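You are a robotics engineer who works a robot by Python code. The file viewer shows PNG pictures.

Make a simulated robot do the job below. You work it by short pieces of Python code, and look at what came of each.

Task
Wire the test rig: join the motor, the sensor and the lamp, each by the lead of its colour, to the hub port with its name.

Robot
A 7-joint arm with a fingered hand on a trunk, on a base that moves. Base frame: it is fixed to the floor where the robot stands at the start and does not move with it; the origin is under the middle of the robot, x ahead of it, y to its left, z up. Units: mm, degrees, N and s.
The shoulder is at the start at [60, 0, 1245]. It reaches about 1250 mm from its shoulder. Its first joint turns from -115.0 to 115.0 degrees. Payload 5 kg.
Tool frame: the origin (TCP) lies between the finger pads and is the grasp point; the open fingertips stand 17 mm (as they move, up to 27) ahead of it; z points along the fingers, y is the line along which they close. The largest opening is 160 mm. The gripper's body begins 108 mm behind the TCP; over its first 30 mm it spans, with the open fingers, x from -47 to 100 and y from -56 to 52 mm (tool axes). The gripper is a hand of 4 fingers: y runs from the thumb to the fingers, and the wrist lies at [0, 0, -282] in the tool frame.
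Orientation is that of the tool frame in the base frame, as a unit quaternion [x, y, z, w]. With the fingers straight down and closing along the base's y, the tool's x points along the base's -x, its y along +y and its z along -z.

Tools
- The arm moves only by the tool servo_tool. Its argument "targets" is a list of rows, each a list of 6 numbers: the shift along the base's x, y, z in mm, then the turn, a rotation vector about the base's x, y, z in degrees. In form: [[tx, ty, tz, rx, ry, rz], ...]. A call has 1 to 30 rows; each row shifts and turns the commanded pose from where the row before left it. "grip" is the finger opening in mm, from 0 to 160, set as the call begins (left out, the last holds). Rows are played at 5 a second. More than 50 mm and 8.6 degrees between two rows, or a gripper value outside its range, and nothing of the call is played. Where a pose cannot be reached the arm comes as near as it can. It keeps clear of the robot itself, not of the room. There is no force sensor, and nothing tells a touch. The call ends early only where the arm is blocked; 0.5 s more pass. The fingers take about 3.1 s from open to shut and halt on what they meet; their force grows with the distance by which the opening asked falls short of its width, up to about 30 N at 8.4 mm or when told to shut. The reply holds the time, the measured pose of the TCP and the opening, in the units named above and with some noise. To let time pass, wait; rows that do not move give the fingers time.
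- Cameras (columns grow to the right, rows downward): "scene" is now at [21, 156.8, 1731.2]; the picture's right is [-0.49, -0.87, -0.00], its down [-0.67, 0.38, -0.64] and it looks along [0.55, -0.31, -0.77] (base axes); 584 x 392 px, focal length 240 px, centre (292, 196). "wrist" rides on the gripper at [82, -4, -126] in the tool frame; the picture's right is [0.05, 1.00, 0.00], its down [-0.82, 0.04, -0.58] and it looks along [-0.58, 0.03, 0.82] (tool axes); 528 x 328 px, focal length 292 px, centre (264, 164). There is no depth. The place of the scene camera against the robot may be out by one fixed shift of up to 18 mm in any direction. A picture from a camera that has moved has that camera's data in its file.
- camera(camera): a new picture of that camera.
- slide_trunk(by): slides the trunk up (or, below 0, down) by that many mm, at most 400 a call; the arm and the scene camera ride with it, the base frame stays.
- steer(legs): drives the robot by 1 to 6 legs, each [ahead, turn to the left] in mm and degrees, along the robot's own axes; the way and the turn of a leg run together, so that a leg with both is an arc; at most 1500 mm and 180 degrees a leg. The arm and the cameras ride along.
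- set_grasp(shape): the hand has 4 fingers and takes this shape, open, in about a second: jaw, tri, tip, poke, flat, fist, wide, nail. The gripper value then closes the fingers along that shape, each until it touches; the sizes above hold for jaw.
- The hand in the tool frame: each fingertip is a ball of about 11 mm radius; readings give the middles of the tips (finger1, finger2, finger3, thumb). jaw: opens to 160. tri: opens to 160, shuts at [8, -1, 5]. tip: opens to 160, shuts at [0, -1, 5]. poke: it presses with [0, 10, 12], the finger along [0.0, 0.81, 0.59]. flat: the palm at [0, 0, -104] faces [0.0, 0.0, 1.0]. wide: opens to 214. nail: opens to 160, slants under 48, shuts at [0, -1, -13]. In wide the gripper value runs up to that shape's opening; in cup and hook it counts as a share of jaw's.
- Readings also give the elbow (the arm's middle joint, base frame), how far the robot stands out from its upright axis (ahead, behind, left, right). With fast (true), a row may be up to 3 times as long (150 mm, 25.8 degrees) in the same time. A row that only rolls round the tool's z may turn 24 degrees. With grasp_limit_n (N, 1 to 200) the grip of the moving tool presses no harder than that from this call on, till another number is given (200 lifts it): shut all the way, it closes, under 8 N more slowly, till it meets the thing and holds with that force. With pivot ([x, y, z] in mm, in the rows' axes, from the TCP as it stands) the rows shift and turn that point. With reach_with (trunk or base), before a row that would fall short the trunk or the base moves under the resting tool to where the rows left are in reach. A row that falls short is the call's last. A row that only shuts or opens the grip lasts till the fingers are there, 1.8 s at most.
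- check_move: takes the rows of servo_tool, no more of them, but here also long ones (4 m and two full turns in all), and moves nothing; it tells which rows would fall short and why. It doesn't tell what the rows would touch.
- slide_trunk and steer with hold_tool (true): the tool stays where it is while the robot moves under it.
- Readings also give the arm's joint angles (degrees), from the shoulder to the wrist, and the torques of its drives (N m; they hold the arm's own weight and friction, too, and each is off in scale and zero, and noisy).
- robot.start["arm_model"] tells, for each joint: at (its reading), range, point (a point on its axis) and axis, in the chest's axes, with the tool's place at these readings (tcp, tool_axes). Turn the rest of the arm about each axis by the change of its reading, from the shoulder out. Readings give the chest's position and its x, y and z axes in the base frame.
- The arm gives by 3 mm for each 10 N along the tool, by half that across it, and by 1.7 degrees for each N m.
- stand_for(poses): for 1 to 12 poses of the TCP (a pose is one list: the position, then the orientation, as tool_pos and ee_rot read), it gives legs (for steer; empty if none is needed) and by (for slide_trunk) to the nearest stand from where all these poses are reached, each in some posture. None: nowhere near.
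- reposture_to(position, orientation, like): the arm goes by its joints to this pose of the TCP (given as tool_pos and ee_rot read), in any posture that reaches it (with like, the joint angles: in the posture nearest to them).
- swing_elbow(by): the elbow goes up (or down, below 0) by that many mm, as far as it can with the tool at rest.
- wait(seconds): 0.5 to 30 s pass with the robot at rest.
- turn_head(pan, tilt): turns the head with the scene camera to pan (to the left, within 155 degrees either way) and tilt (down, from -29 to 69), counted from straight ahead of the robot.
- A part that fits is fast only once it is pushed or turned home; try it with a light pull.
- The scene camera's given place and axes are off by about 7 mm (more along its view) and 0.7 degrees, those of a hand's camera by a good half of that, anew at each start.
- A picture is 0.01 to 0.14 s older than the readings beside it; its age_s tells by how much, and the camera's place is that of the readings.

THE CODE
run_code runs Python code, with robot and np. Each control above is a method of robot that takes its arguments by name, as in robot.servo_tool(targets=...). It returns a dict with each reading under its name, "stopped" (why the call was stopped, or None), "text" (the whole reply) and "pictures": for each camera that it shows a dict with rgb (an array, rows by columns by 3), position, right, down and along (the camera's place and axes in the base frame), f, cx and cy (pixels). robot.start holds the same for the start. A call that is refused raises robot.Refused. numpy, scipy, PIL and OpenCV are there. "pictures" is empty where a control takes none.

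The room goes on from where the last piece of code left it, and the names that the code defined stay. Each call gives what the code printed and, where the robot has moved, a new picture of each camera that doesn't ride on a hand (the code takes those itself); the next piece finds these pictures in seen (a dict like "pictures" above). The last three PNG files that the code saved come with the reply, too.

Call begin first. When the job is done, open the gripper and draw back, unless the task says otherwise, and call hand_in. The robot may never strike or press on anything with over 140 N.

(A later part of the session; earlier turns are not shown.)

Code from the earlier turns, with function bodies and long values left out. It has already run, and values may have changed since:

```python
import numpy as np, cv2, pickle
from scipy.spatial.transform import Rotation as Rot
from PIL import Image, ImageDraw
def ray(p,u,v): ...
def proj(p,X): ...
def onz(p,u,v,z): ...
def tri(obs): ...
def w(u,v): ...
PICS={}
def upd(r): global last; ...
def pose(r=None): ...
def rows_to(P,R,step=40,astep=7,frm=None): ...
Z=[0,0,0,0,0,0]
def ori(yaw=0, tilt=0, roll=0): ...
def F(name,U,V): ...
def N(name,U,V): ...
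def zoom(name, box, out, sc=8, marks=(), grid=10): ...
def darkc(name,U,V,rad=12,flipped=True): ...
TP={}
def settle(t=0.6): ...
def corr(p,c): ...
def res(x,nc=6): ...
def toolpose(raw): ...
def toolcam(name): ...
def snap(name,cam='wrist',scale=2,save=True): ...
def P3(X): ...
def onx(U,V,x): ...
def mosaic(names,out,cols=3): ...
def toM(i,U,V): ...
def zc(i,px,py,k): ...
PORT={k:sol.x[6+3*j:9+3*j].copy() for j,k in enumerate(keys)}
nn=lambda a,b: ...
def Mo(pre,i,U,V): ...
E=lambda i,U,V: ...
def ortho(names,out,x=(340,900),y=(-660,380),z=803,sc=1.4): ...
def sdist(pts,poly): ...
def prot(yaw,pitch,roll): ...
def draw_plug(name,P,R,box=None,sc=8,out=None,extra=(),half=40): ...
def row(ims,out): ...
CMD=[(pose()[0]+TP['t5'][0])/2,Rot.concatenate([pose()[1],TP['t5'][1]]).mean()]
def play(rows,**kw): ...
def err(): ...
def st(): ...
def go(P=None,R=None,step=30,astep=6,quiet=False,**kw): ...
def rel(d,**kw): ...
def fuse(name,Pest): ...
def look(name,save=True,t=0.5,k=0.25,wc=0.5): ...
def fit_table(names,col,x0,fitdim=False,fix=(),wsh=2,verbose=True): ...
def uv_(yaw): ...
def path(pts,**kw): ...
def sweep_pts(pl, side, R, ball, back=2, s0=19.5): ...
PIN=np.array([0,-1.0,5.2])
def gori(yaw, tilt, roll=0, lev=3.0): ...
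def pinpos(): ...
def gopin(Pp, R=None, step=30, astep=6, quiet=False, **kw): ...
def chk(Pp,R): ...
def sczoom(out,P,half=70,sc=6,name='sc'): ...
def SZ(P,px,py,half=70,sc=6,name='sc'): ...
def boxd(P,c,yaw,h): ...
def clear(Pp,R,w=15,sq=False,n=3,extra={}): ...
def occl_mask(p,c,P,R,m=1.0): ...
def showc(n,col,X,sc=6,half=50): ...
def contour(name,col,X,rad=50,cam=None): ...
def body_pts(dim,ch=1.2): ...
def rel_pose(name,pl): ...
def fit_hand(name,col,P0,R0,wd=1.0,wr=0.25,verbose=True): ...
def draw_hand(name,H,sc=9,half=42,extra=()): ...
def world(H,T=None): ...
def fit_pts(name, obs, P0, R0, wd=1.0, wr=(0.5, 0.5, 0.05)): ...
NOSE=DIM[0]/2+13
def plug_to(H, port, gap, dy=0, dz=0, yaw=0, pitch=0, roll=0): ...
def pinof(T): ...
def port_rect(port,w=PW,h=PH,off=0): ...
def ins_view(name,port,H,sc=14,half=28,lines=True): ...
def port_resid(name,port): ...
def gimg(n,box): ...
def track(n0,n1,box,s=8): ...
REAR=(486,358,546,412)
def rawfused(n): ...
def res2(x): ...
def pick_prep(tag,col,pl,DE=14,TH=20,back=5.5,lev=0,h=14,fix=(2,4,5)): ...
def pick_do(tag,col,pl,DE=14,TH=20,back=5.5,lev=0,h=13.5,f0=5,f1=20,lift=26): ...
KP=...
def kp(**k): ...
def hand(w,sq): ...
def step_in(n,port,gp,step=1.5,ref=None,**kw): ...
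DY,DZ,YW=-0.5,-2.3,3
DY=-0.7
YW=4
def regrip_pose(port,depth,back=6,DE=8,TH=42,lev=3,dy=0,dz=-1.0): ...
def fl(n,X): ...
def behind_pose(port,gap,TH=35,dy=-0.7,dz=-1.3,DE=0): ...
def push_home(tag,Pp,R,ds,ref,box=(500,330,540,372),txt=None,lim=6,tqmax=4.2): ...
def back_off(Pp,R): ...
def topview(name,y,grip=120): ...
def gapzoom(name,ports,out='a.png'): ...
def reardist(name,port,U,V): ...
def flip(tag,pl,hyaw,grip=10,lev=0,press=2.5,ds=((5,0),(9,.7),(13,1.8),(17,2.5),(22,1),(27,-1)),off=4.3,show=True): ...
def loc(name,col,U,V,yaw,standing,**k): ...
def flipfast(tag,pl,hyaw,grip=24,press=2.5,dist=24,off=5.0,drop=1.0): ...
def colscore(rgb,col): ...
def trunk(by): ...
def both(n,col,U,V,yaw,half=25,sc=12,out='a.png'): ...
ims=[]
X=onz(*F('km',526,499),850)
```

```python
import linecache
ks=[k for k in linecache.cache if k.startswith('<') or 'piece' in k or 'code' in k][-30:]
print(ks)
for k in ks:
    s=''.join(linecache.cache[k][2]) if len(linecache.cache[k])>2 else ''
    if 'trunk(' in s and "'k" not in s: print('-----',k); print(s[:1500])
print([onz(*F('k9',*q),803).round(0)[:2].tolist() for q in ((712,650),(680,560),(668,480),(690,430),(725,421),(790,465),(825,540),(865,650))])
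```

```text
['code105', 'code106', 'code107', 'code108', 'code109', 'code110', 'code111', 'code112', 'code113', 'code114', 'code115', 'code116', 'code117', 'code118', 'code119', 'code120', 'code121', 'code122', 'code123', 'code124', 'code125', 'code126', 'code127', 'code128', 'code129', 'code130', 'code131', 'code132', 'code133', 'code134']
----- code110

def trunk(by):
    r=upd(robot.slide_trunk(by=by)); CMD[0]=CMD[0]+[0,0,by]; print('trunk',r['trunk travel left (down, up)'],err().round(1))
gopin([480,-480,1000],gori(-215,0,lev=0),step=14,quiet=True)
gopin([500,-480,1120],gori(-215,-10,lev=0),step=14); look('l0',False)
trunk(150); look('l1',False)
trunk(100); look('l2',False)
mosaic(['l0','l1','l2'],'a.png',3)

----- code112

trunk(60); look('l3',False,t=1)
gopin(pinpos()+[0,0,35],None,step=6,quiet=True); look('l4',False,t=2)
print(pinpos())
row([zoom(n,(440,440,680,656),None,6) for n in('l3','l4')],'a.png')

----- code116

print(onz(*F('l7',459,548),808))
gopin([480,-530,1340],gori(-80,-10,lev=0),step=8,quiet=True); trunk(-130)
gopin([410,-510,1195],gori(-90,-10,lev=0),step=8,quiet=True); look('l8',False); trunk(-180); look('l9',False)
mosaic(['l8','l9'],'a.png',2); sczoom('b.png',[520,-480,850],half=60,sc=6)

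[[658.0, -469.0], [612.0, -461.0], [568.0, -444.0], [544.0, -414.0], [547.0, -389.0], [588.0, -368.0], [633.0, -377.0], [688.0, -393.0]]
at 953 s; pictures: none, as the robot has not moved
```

```python
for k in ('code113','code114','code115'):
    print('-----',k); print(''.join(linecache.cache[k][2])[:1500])
for n in ('l3','l4','l5','l6','l7'):
    if n in TP: print(n,pinof(TP[n]).round(0) if False else TP[n][0].round(0))
```

```text
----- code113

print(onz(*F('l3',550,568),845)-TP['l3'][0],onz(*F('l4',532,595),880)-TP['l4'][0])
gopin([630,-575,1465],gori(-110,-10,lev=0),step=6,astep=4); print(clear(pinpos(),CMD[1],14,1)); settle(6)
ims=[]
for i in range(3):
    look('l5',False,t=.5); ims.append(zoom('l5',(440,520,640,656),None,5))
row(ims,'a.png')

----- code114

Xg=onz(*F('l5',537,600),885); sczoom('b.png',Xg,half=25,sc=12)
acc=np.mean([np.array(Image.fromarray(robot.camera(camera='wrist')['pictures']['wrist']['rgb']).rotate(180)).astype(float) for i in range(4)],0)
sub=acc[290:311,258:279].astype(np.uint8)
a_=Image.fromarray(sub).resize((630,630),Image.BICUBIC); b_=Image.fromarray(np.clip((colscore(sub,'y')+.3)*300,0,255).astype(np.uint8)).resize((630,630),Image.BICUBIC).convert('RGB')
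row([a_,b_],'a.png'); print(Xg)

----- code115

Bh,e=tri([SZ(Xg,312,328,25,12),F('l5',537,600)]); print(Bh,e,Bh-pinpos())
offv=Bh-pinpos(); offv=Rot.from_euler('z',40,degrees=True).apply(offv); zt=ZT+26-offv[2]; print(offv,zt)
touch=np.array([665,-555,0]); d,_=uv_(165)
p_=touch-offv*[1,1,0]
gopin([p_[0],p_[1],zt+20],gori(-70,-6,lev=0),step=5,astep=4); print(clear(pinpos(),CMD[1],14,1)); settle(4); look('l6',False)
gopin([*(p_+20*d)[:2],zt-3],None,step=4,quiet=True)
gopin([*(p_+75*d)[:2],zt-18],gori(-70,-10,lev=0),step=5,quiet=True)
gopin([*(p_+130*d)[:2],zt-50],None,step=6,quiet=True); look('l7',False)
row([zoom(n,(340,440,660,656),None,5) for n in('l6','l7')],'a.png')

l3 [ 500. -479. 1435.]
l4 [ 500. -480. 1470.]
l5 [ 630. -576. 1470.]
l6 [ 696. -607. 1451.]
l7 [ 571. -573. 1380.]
at 953 s; pictures: none, as the robot has not moved
```

```python
def smooth(Pp,R=None,n=24,**kw):
    R=CMD[1] if R is None else R; p0=pinpos(); Pp=np.array(Pp,float); R0=CMD[1]; rv=(R*R0.inv()).as_rotvec(degrees=True)
    rows=[];cur=CMD[0].copy();s0=0
    for i in range(1,n+1):
        t=i/n; s=t-np.sin(2*np.pi*t)/(2*np.pi)
        Ri=Rot.from_rotvec(rv*s,degrees=True)*R0; q=p0+(Pp-p0)*s-Ri.apply(PIN); rows.append([*map(float,q-cur),*map(float,rv*(s-s0))]); cur=q; s0=s
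    r=play(rows,**kw); st(); return r
smooth([680,-586,1458],gori(-200,-10,lev=0),n=28); settle(3)
look('kn',t=1); look('ko',False,t=.4)
row([zoom(n,(490,460,570,540),None,12) for n in('kn','ko')],'a.png')
```

```text
t 958.7 cmd [ 679.2 -585.5 1463.1] err [-0.5  0.3 -0.4 -0.1  0.1 -0.3] w 10.3 J [29.5, 42.1, -28.3, 66.2, 25.3, 68.0, 52.4]
Traceback (most recent call last):
  File "code136", line 9, in <module>
    look('kn',t=1); look('ko',False,t=.4)
                    ~~~~^^^^^^^^^^^^^^^^^
  File "code21", line 6, in look
    settle(t); snap(name,save=save); P2,R2=TP[name]; m=(P2+pose()[0])/2; e=m-CMD[0]
    ~~~~~~^^^
  File "code9", line 10, in settle
    def settle(t=0.6): return upd(robot.wait(seconds=t))
                                  ~~~~~~~~~~^^^^^^^^^^^
Refused: 0.4 is not a number from 0.5 to 30
at 963 s; pictures: scene, kn.png
```

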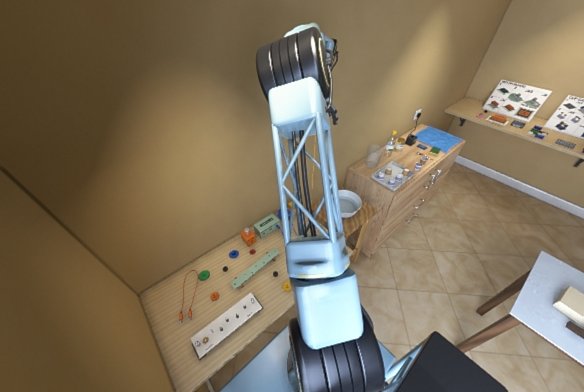

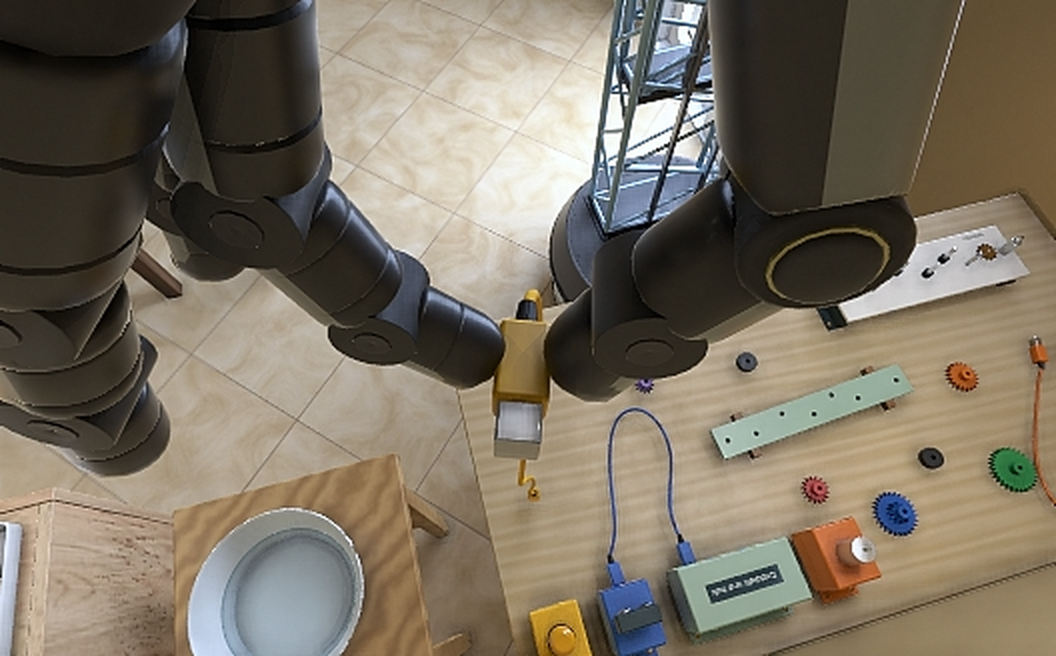

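```python
look('ko',False,t=1.5)
print(onz(*F('kn',533,494),852))
d,_=uv_(171); p_=pinpos()*[1,1,0]; zt=1437
gopin([*(p_+10*d)[:2],zt-1],None,step=4,quiet=True); look('kp',False)
gopin([*(p_+60*d)[:2],zt-16],None,step=5,quiet=True); look('kq',False)
gopin([*(p_+120*d)[:2],zt-50],None,step=6,quiet=True); look('kr',False)
row([zoom(n,(470,450,590,620),None,8) for n in('ko','kp','kq','kr')],'a.png')
```

```text
[ 623.787 -563.542  852.   ]
at 973 s; pictures: scene, a.png
```

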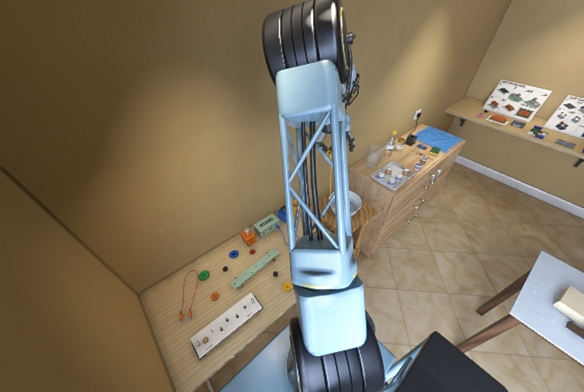

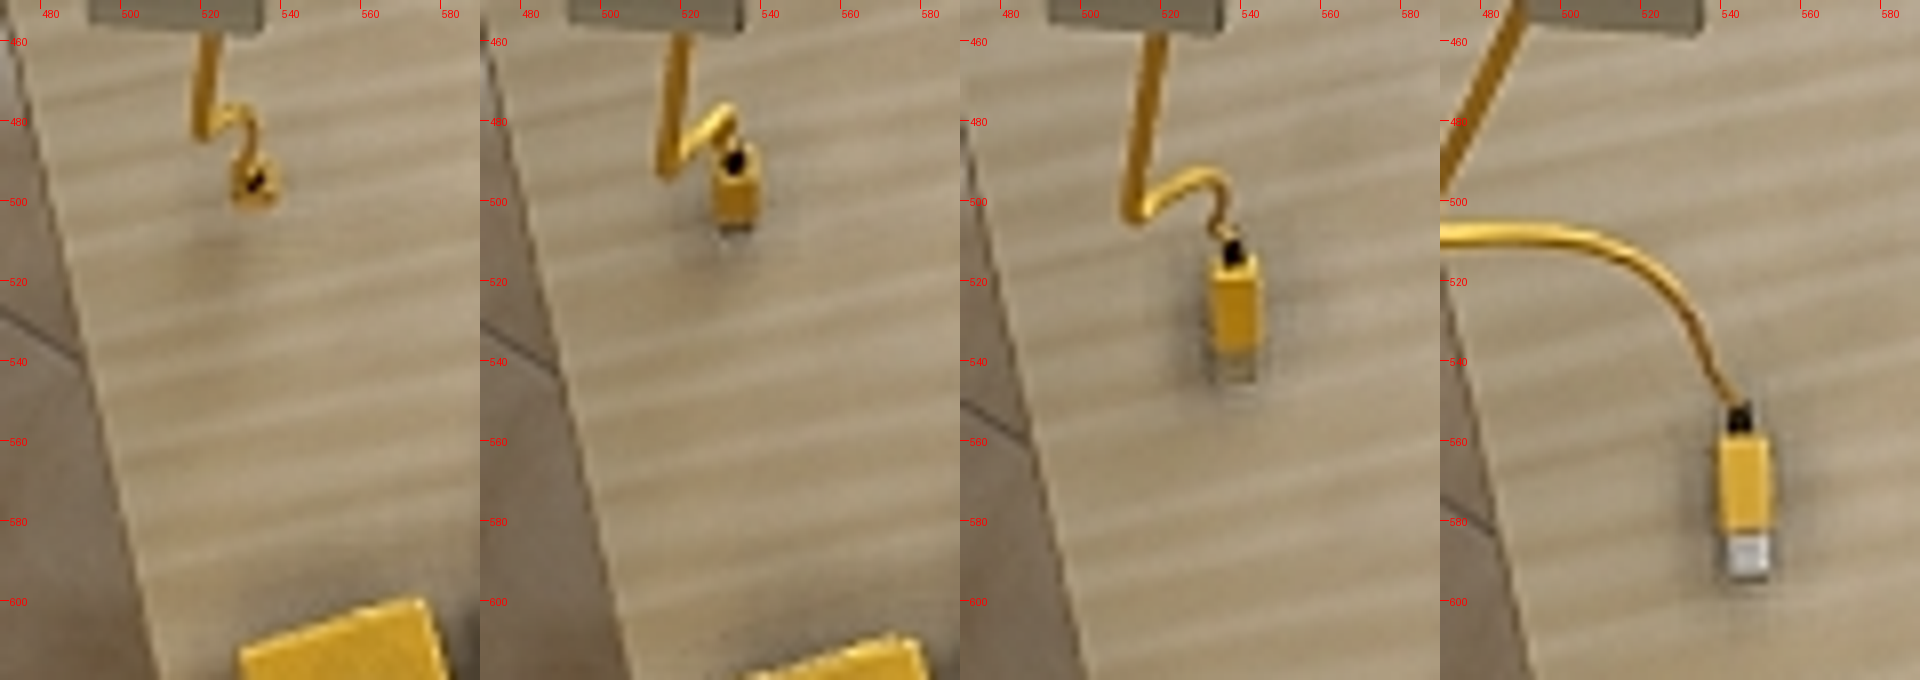

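```python
gopin([480,-490,1360],gori(-235,-10,lev=0),step=8,astep=4); trunk(-70); look('ks')
```

```text
t 976.2 cmd [ 479.6 -489.1 1365.1] err [-0.2  1.3  0.3 -0.2  0.   0. ] w 12.1 J [16.3, 26.2, -40.6, 110.4, 24.8, 41.2, 75.0]
trunk [-755.0, 235.0] [ 1.7 -0.9  0.4 -0.3  0.1  0.1]
at 978 s; pictures: scene, ks.png
```

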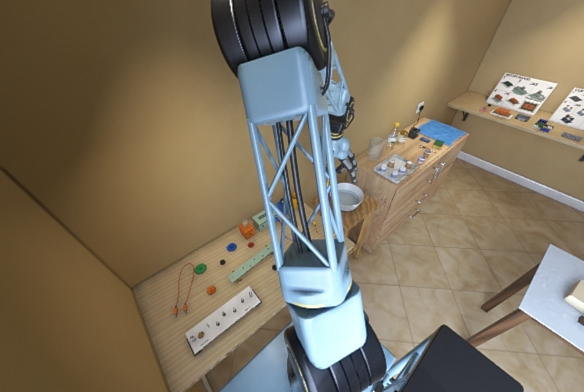

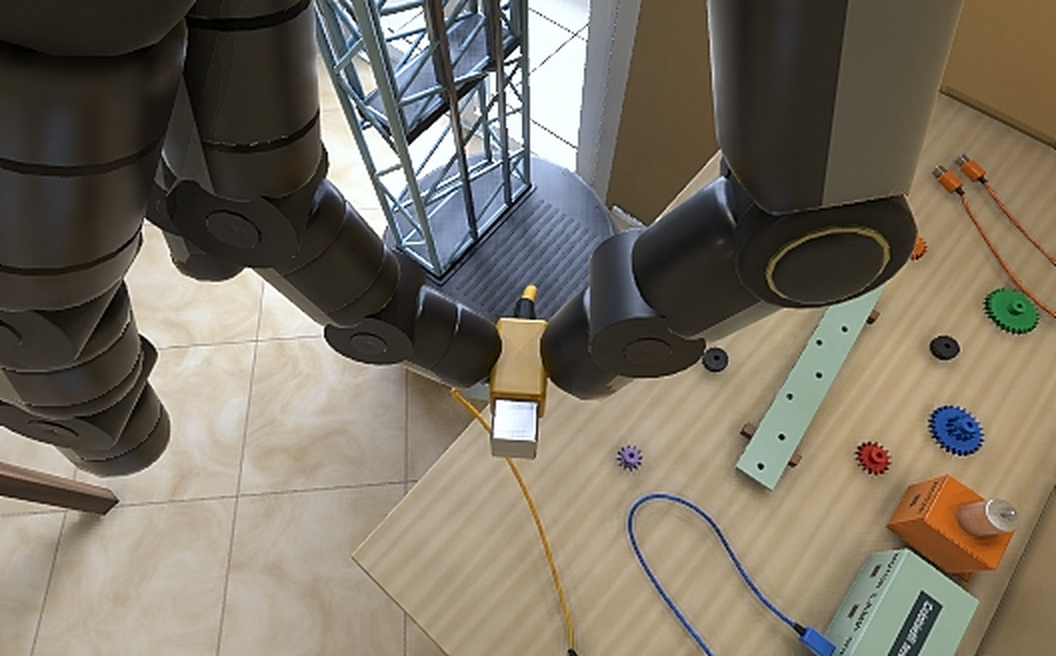

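```python
gopin([440,-470,1270],gori(-268,-10,lev=0),step=8,astep=4); trunk(-80); look('kt')
trunk(-75); look('ku')
```

```text
t 980.7 cmd [ 440.2 -469.1 1275.1] err [ 0.5  1.4  0.5  0.   0.1 -0.1] w 12.1 J [5.7, 29.4, -52.7, 115.5, 27.3, 40.4, 105.0]
trunk [-675.0, 315.0] [ 0.6  0.8  1.1  0.   0.1 -0.1]
trunk [-600.0, 390.0] [-0.2  0.5  1.9 -0.   0.1 -0.1]
at 985 s; pictures: scene, kt.png, ku.png
```

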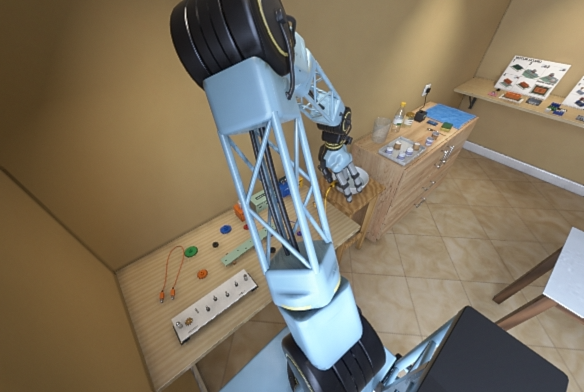

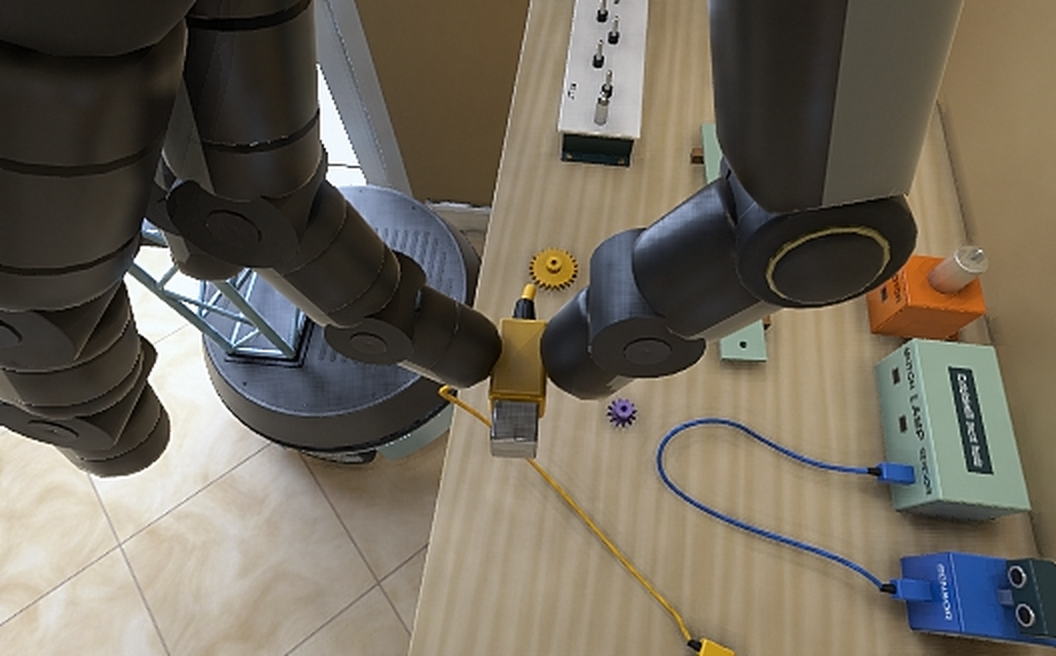

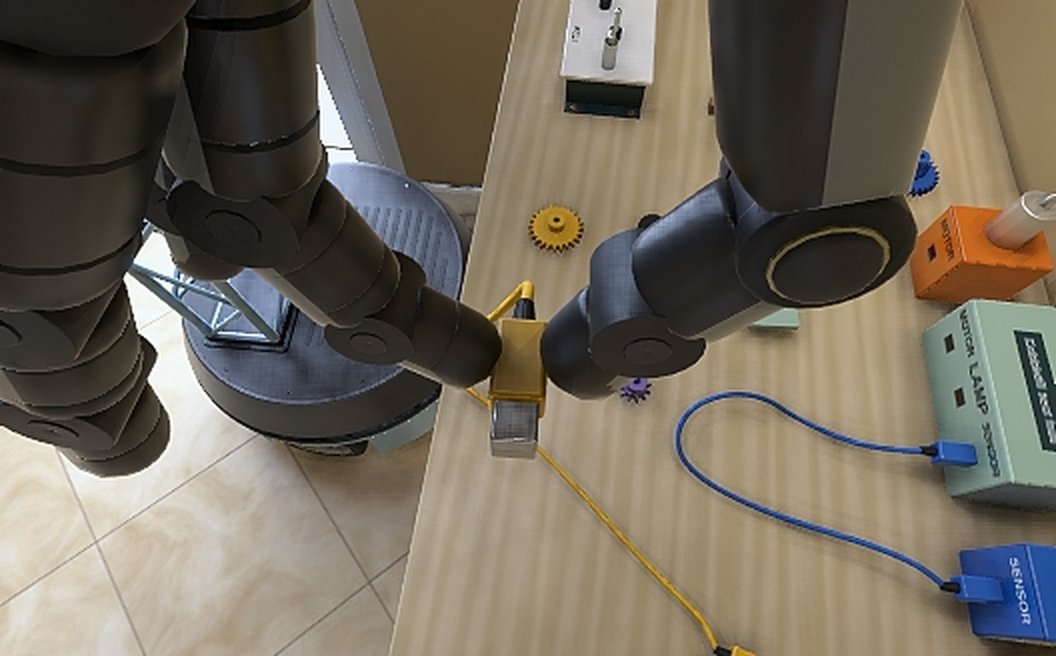

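```python
gopin([450,-500,1020],gori(-268,-5,lev=0),step=10); look('kv')
gopin([445,-550,920],gori(-268,0,lev=0),step=10); look('kw')
sczoom('a.png',np.array([480,-450,850.]),half=50,sc=10)
```

```text
t 987.4 cmd [ 450.2 -499.5 1025.2] err [-0.9  0.   0.1 -0.2  0.1 -0.1] w 12.1 J [18.1, 39.3, -42.3, 111.1, 36.6, 39.1, 96.7]
t 990.7 cmd [ 445.2 -550.   925.2] err [ 1.4  0.7 -0.8 -0.1 -0.1 -0.1] w 12.1 J [29.9, 50.7, -34.4, 102.0, 42.2, 40.7, 90.3]
at 991 s; pictures: scene, kv.png, kw.png, a.png
```

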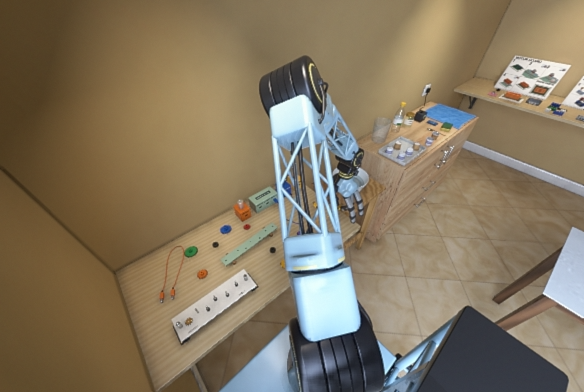

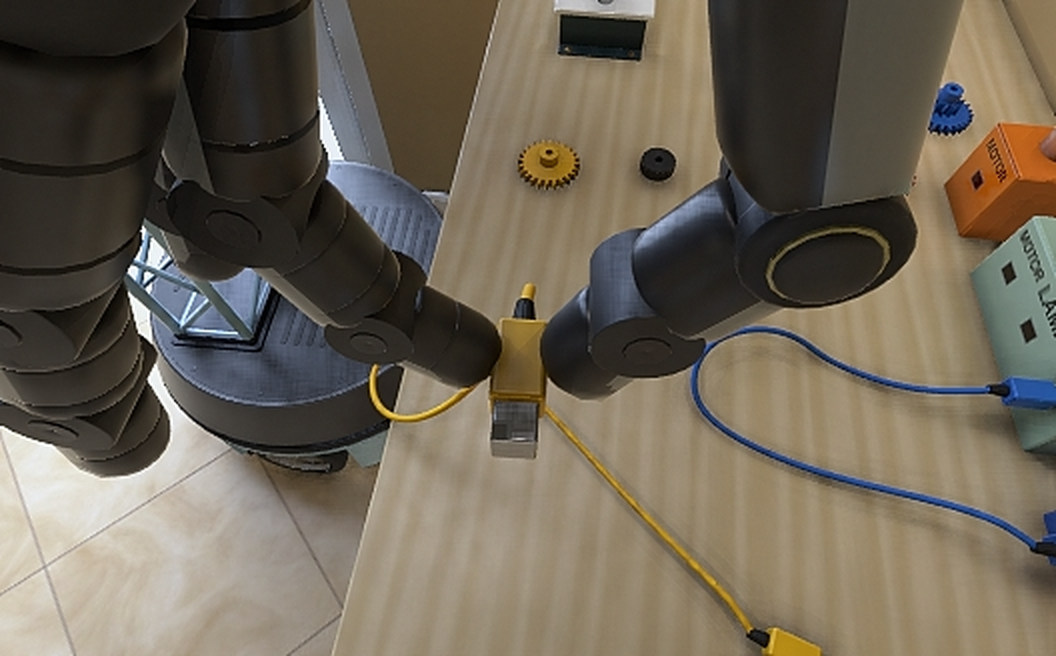

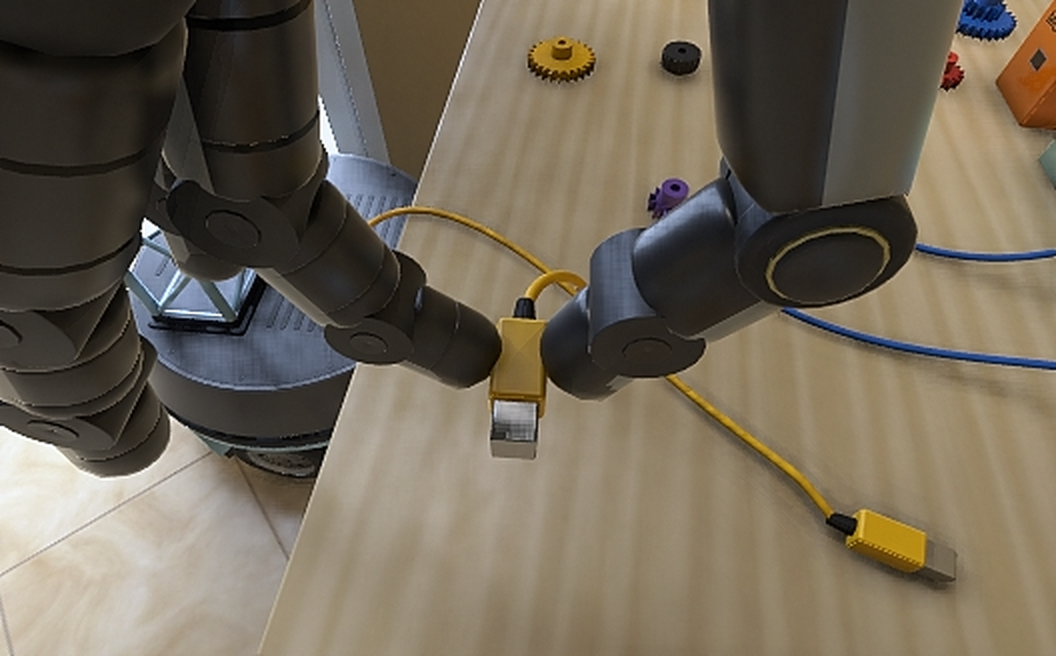

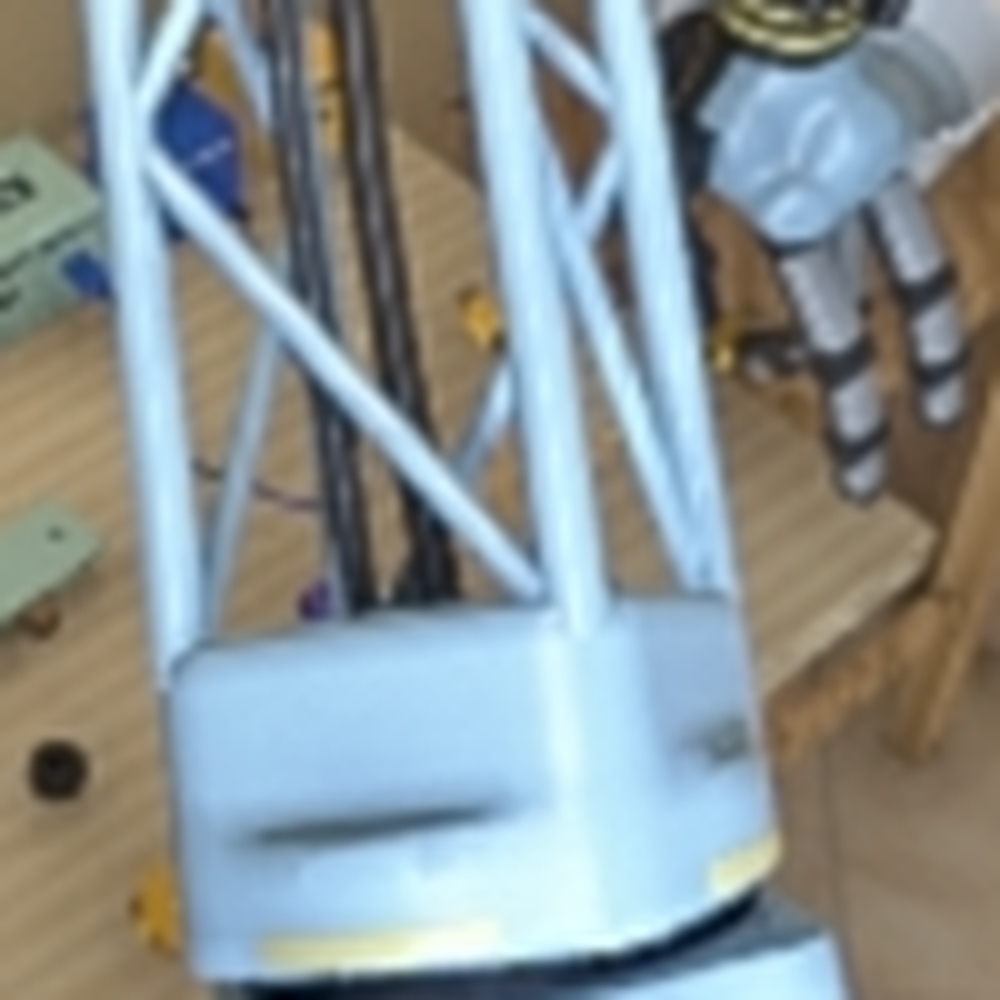

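```python
gopin([445,-572,850],gori(-255,0,lev=0),step=8); look('kx',False)
gopin([445,-575,822],gori(-255,0,lev=0),step=6,quiet=True)
gopin([445,-575,812.5],None,step=3,quiet=True)
print(look('ky',False,k=0,wc=0).round(1))
play([Z],grip=24,grasp_limit_n=200); look('kz',False)
rel([0,0,50],step=8); look('ka2',False)
mosaic(['kx','ky','kz','ka2'],'a.png',cols=2)
```

```text
t 993.6 cmd [ 445.2 -571.9  855.2] err [-0.2 -0.3 -0.2  0.1 -0.1 -0.1] w 12.1 J [35.7, 56.7, -28.3, 97.6, 41.6, 36.7, 77.6]
[ 0.2  0.7  0.4  0.1 -0.2 -0.3]
t 1001.0 cmd [ 445.1 -575.   867.8] err [ 1.3  0.4 -1.2  0.1 -0.  -0.1] w 26.2 J [35.5, 55.9, -28.8, 97.5, 41.1, 37.6, 78.0]
at 1002 s; pictures: scene, a.png
```

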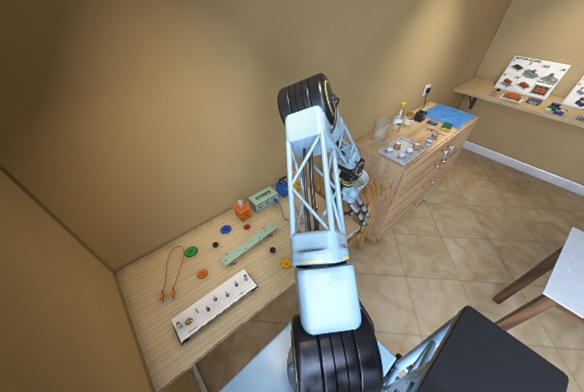

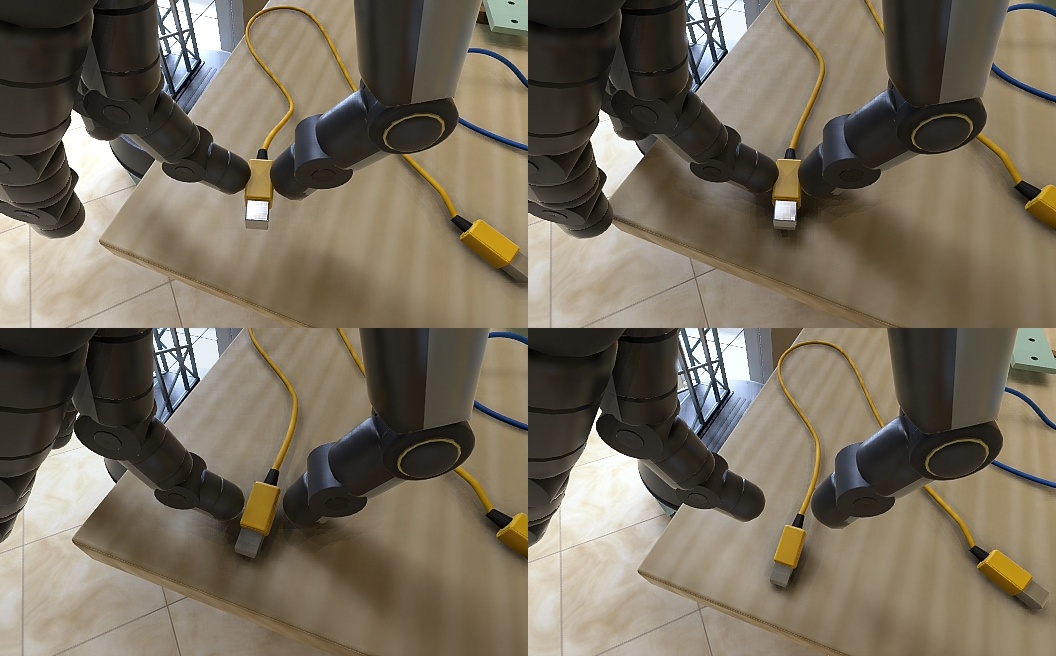

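```python
gopin([480,-540,920],gori(-220,0,lev=0),step=15,astep=8,quiet=True)
gopin([520,-540,920],gori(-120,0,lev=0),astep=8,quiet=True)
gopin([575,-555,885],gori(-10,0,lev=0),astep=8); look('m0')
print(DY,DZ,YW,PORT,REAR)
```

```text
t 1009.6 cmd [ 575.  -555.2  890.2] err [ 0.1  1.2 -0.3  0.3 -0.3  0.1] w 26.2 J [63.1, 57.4, 24.5, 86.0, -30.3, 43.4, -106.5]
-0.7 -2.3 4 {'hM': array([ 760.775, -315.606,  833.587]), 'hL': array([ 759.618, -360.441,  833.116]), 'hS': array([ 757.7  , -405.375,  833.678]), 'dS': array([ 755.169, -495.435,  833.549]), 'dL': array([ 752.776, -580.664,  833.274]), 'dM': array([ 764.23 , -230.667,  833.026]), 'pg': array([ 518.472, -363.667,  815.13 ])} (486, 358, 546, 412)
at 1010 s; pictures: scene, m0.png
```

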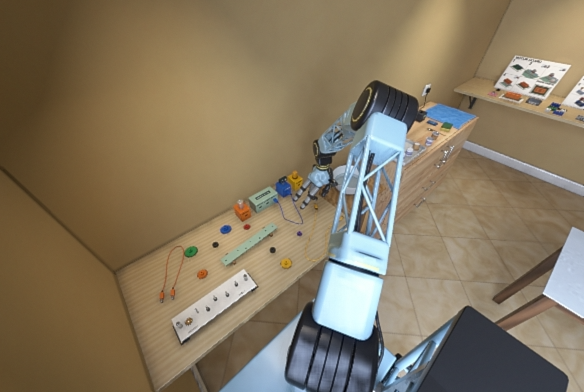

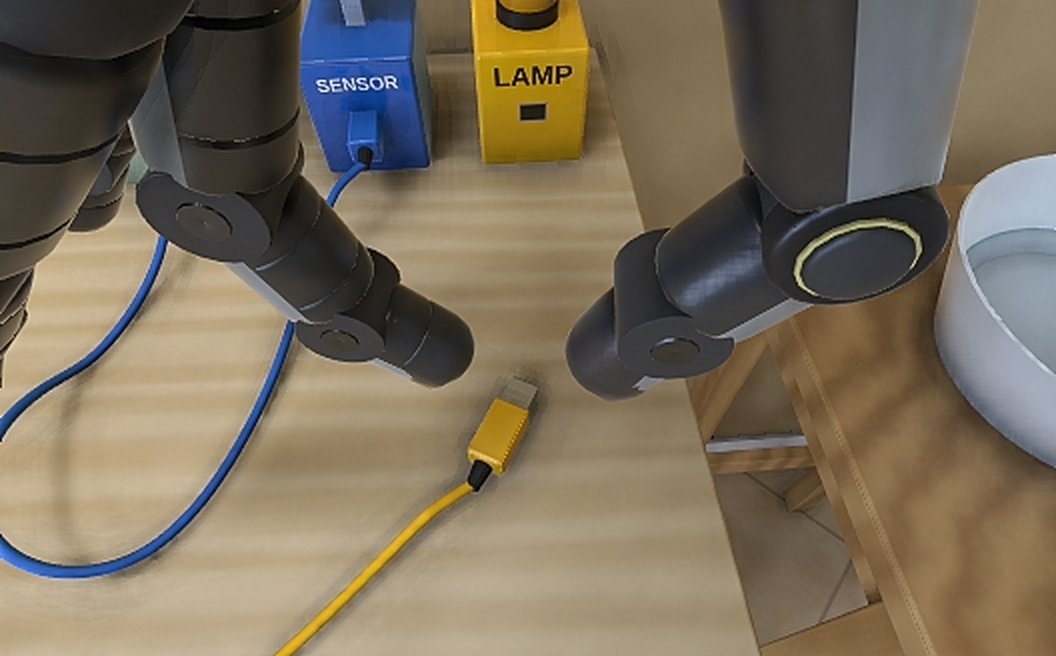

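```python
plA=loc('m0','y',499,430,-37,False)
print({k:np.array(v).tolist() for k,v in KP.items()},NOSE)
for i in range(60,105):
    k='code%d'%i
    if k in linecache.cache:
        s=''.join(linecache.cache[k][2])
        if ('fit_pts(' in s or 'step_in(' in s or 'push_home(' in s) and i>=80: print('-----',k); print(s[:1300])
plA=pick_prep('m1','y',plA,DE=12,TH=7,back=6,h=10.5)
draw_plug('m1a',plA[:3],prot(plA[3],0,0),sc=6,half=60,out='a.png'); snap('m1a')
```

```text
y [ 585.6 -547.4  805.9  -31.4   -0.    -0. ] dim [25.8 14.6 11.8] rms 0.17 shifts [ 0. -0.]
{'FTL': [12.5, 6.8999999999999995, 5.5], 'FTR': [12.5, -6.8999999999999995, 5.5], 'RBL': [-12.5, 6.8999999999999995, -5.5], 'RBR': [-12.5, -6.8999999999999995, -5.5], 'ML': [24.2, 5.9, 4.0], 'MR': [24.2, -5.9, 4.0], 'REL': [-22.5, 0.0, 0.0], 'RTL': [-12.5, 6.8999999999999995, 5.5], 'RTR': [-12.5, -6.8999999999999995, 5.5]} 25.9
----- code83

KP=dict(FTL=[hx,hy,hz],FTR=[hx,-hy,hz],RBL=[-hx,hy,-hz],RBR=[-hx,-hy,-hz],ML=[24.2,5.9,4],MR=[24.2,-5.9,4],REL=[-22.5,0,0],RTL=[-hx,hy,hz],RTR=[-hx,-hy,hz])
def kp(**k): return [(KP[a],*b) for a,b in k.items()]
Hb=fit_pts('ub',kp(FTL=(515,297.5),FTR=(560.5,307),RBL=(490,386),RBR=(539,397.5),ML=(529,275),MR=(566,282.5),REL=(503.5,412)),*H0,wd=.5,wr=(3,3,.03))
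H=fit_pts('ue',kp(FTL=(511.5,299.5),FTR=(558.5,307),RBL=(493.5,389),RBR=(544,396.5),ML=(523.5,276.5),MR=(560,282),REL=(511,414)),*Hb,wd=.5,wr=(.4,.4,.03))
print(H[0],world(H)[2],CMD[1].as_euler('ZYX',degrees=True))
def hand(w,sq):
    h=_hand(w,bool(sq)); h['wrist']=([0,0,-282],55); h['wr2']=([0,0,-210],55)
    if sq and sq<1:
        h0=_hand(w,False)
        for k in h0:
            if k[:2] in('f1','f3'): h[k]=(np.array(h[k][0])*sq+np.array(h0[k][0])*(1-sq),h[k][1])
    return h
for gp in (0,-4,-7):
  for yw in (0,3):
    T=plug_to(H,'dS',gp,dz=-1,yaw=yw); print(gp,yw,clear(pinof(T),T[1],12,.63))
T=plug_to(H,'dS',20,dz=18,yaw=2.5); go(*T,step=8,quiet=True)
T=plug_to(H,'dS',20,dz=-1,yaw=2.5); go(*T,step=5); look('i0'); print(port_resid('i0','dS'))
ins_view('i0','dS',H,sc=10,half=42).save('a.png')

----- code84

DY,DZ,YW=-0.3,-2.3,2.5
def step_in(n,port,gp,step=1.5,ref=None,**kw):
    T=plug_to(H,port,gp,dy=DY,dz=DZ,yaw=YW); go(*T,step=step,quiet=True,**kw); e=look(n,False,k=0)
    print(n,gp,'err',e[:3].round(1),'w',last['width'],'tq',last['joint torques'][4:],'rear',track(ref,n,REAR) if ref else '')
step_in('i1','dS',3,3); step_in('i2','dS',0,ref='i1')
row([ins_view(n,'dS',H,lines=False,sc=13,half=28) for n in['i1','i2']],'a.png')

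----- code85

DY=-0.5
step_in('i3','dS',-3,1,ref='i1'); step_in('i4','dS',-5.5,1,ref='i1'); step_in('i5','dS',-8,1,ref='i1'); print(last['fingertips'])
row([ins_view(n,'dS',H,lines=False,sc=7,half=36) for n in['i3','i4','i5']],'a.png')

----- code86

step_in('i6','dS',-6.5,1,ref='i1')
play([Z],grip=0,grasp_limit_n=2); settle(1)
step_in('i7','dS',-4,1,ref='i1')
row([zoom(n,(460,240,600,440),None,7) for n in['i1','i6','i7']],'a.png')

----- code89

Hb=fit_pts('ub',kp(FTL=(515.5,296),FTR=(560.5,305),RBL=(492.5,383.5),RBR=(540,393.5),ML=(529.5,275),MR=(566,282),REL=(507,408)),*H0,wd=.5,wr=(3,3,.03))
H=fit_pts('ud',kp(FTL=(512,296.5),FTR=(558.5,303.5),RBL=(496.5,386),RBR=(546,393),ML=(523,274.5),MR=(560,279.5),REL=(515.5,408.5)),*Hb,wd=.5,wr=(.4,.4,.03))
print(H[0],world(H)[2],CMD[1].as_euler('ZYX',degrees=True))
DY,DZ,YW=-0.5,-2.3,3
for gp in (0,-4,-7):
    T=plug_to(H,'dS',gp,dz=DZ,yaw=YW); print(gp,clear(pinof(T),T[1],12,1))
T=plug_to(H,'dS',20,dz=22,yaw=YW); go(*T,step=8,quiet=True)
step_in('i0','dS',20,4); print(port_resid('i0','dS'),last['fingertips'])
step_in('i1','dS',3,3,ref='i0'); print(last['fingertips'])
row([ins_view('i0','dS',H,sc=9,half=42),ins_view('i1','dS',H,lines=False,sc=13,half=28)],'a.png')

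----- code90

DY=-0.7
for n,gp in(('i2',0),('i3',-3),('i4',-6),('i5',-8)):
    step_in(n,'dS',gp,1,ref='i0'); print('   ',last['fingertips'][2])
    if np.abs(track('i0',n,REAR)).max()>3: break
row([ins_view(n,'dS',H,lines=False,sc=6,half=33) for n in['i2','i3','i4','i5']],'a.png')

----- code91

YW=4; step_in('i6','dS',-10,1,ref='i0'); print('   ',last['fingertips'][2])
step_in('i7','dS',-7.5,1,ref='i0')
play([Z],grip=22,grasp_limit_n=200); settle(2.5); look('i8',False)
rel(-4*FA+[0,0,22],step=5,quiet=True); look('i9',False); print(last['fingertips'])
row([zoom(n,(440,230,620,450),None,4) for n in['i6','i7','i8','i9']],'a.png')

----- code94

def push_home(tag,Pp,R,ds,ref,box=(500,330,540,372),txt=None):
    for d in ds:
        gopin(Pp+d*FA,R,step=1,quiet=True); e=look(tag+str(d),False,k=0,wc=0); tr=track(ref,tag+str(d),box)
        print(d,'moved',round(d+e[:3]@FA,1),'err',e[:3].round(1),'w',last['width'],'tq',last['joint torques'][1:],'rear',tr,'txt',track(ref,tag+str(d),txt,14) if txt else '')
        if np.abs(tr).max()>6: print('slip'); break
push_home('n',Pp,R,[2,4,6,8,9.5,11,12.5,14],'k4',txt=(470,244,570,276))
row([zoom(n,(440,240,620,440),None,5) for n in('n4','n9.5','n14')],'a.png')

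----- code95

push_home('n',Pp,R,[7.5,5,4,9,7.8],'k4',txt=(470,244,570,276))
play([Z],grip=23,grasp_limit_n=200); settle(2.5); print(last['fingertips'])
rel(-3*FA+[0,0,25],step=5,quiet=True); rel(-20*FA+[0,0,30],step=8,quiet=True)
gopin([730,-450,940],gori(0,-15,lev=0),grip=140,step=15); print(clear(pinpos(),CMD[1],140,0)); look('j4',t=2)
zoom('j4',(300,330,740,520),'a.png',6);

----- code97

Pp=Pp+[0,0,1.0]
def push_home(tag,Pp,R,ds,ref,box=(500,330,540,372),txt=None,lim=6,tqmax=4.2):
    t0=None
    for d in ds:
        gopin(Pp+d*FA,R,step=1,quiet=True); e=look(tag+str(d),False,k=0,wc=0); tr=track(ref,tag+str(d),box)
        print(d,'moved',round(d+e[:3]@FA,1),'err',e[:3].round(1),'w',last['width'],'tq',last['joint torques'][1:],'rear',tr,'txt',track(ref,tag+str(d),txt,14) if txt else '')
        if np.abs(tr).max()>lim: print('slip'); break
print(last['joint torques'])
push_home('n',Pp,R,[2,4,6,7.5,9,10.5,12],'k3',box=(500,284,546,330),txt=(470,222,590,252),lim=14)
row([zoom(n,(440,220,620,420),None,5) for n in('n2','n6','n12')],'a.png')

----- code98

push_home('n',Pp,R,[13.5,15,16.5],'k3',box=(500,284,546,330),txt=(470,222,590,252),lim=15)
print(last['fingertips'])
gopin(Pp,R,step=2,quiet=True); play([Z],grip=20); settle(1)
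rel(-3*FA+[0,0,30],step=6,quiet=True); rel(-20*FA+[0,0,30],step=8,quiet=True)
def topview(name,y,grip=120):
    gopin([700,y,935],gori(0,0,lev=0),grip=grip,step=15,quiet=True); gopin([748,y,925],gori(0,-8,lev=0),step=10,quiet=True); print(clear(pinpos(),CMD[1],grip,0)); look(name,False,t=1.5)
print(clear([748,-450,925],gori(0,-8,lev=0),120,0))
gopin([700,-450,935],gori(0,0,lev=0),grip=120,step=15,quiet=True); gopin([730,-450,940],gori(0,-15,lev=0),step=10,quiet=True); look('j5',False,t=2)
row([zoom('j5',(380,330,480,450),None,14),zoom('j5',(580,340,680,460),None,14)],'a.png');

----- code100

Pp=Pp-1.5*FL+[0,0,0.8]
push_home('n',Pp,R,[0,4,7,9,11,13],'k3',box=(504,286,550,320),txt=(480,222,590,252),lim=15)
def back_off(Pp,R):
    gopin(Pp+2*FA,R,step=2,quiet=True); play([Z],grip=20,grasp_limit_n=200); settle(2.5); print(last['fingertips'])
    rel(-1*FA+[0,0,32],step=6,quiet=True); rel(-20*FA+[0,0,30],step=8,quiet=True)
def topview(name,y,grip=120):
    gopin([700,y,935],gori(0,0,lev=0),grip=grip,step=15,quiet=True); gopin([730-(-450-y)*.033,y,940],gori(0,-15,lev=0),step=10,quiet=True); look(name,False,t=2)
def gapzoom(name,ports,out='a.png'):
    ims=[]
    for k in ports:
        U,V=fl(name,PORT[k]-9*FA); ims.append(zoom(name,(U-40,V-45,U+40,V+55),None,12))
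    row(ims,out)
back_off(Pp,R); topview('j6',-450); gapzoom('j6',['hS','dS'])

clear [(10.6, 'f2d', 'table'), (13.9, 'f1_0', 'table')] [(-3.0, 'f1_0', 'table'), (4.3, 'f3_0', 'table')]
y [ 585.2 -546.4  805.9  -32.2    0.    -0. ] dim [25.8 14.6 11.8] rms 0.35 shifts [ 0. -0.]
at 1013 s; pictures: scene, a.png, m1a.png
```

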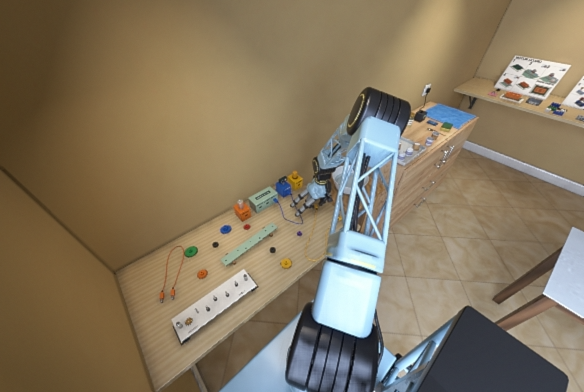

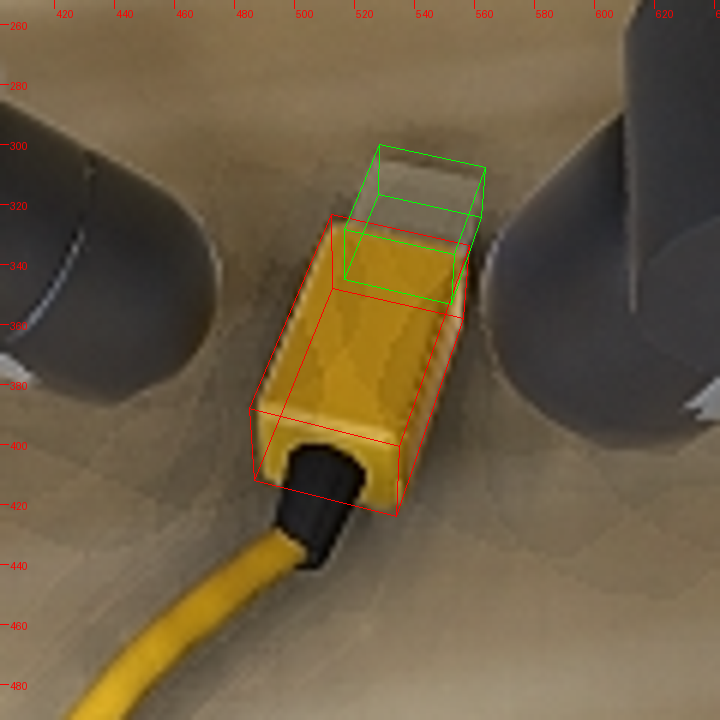

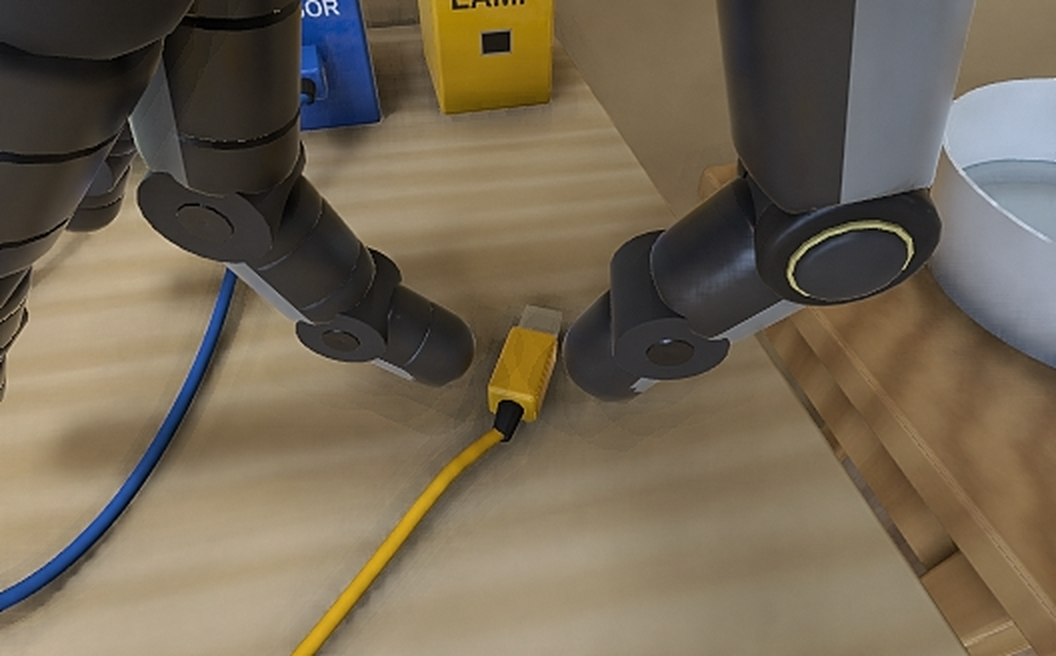

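```python
pick_do('u','y',plA,DE=12,TH=7,back=6,h=10.5,f0=9,f1=9)
H0=rel_pose('ub',plA)
row([zoom(n,(470,260,580,430),None,10,grid=5) for n in('ub','ud')],'a.png')
Image.fromarray(PICS['ud']['rgb']).rotate(180).resize((1056,656),Image.LANCZOS).save('b.png')
```

```text
touch [ 0.7 -0.7  3.7 -0.3  0.2  0.3] [-2.25, -43.88, 9.2, -7.56, 0.46, 0.03, -0.26]
13.5
13.1 [[29.9, 95.0, 5.6], [0.3, 13.8, 5.9], [-29.4, 95.5, 3.7], [0.1, -19.4, 3.2]]
at 1020 s; pictures: scene, a.png, b.png
```

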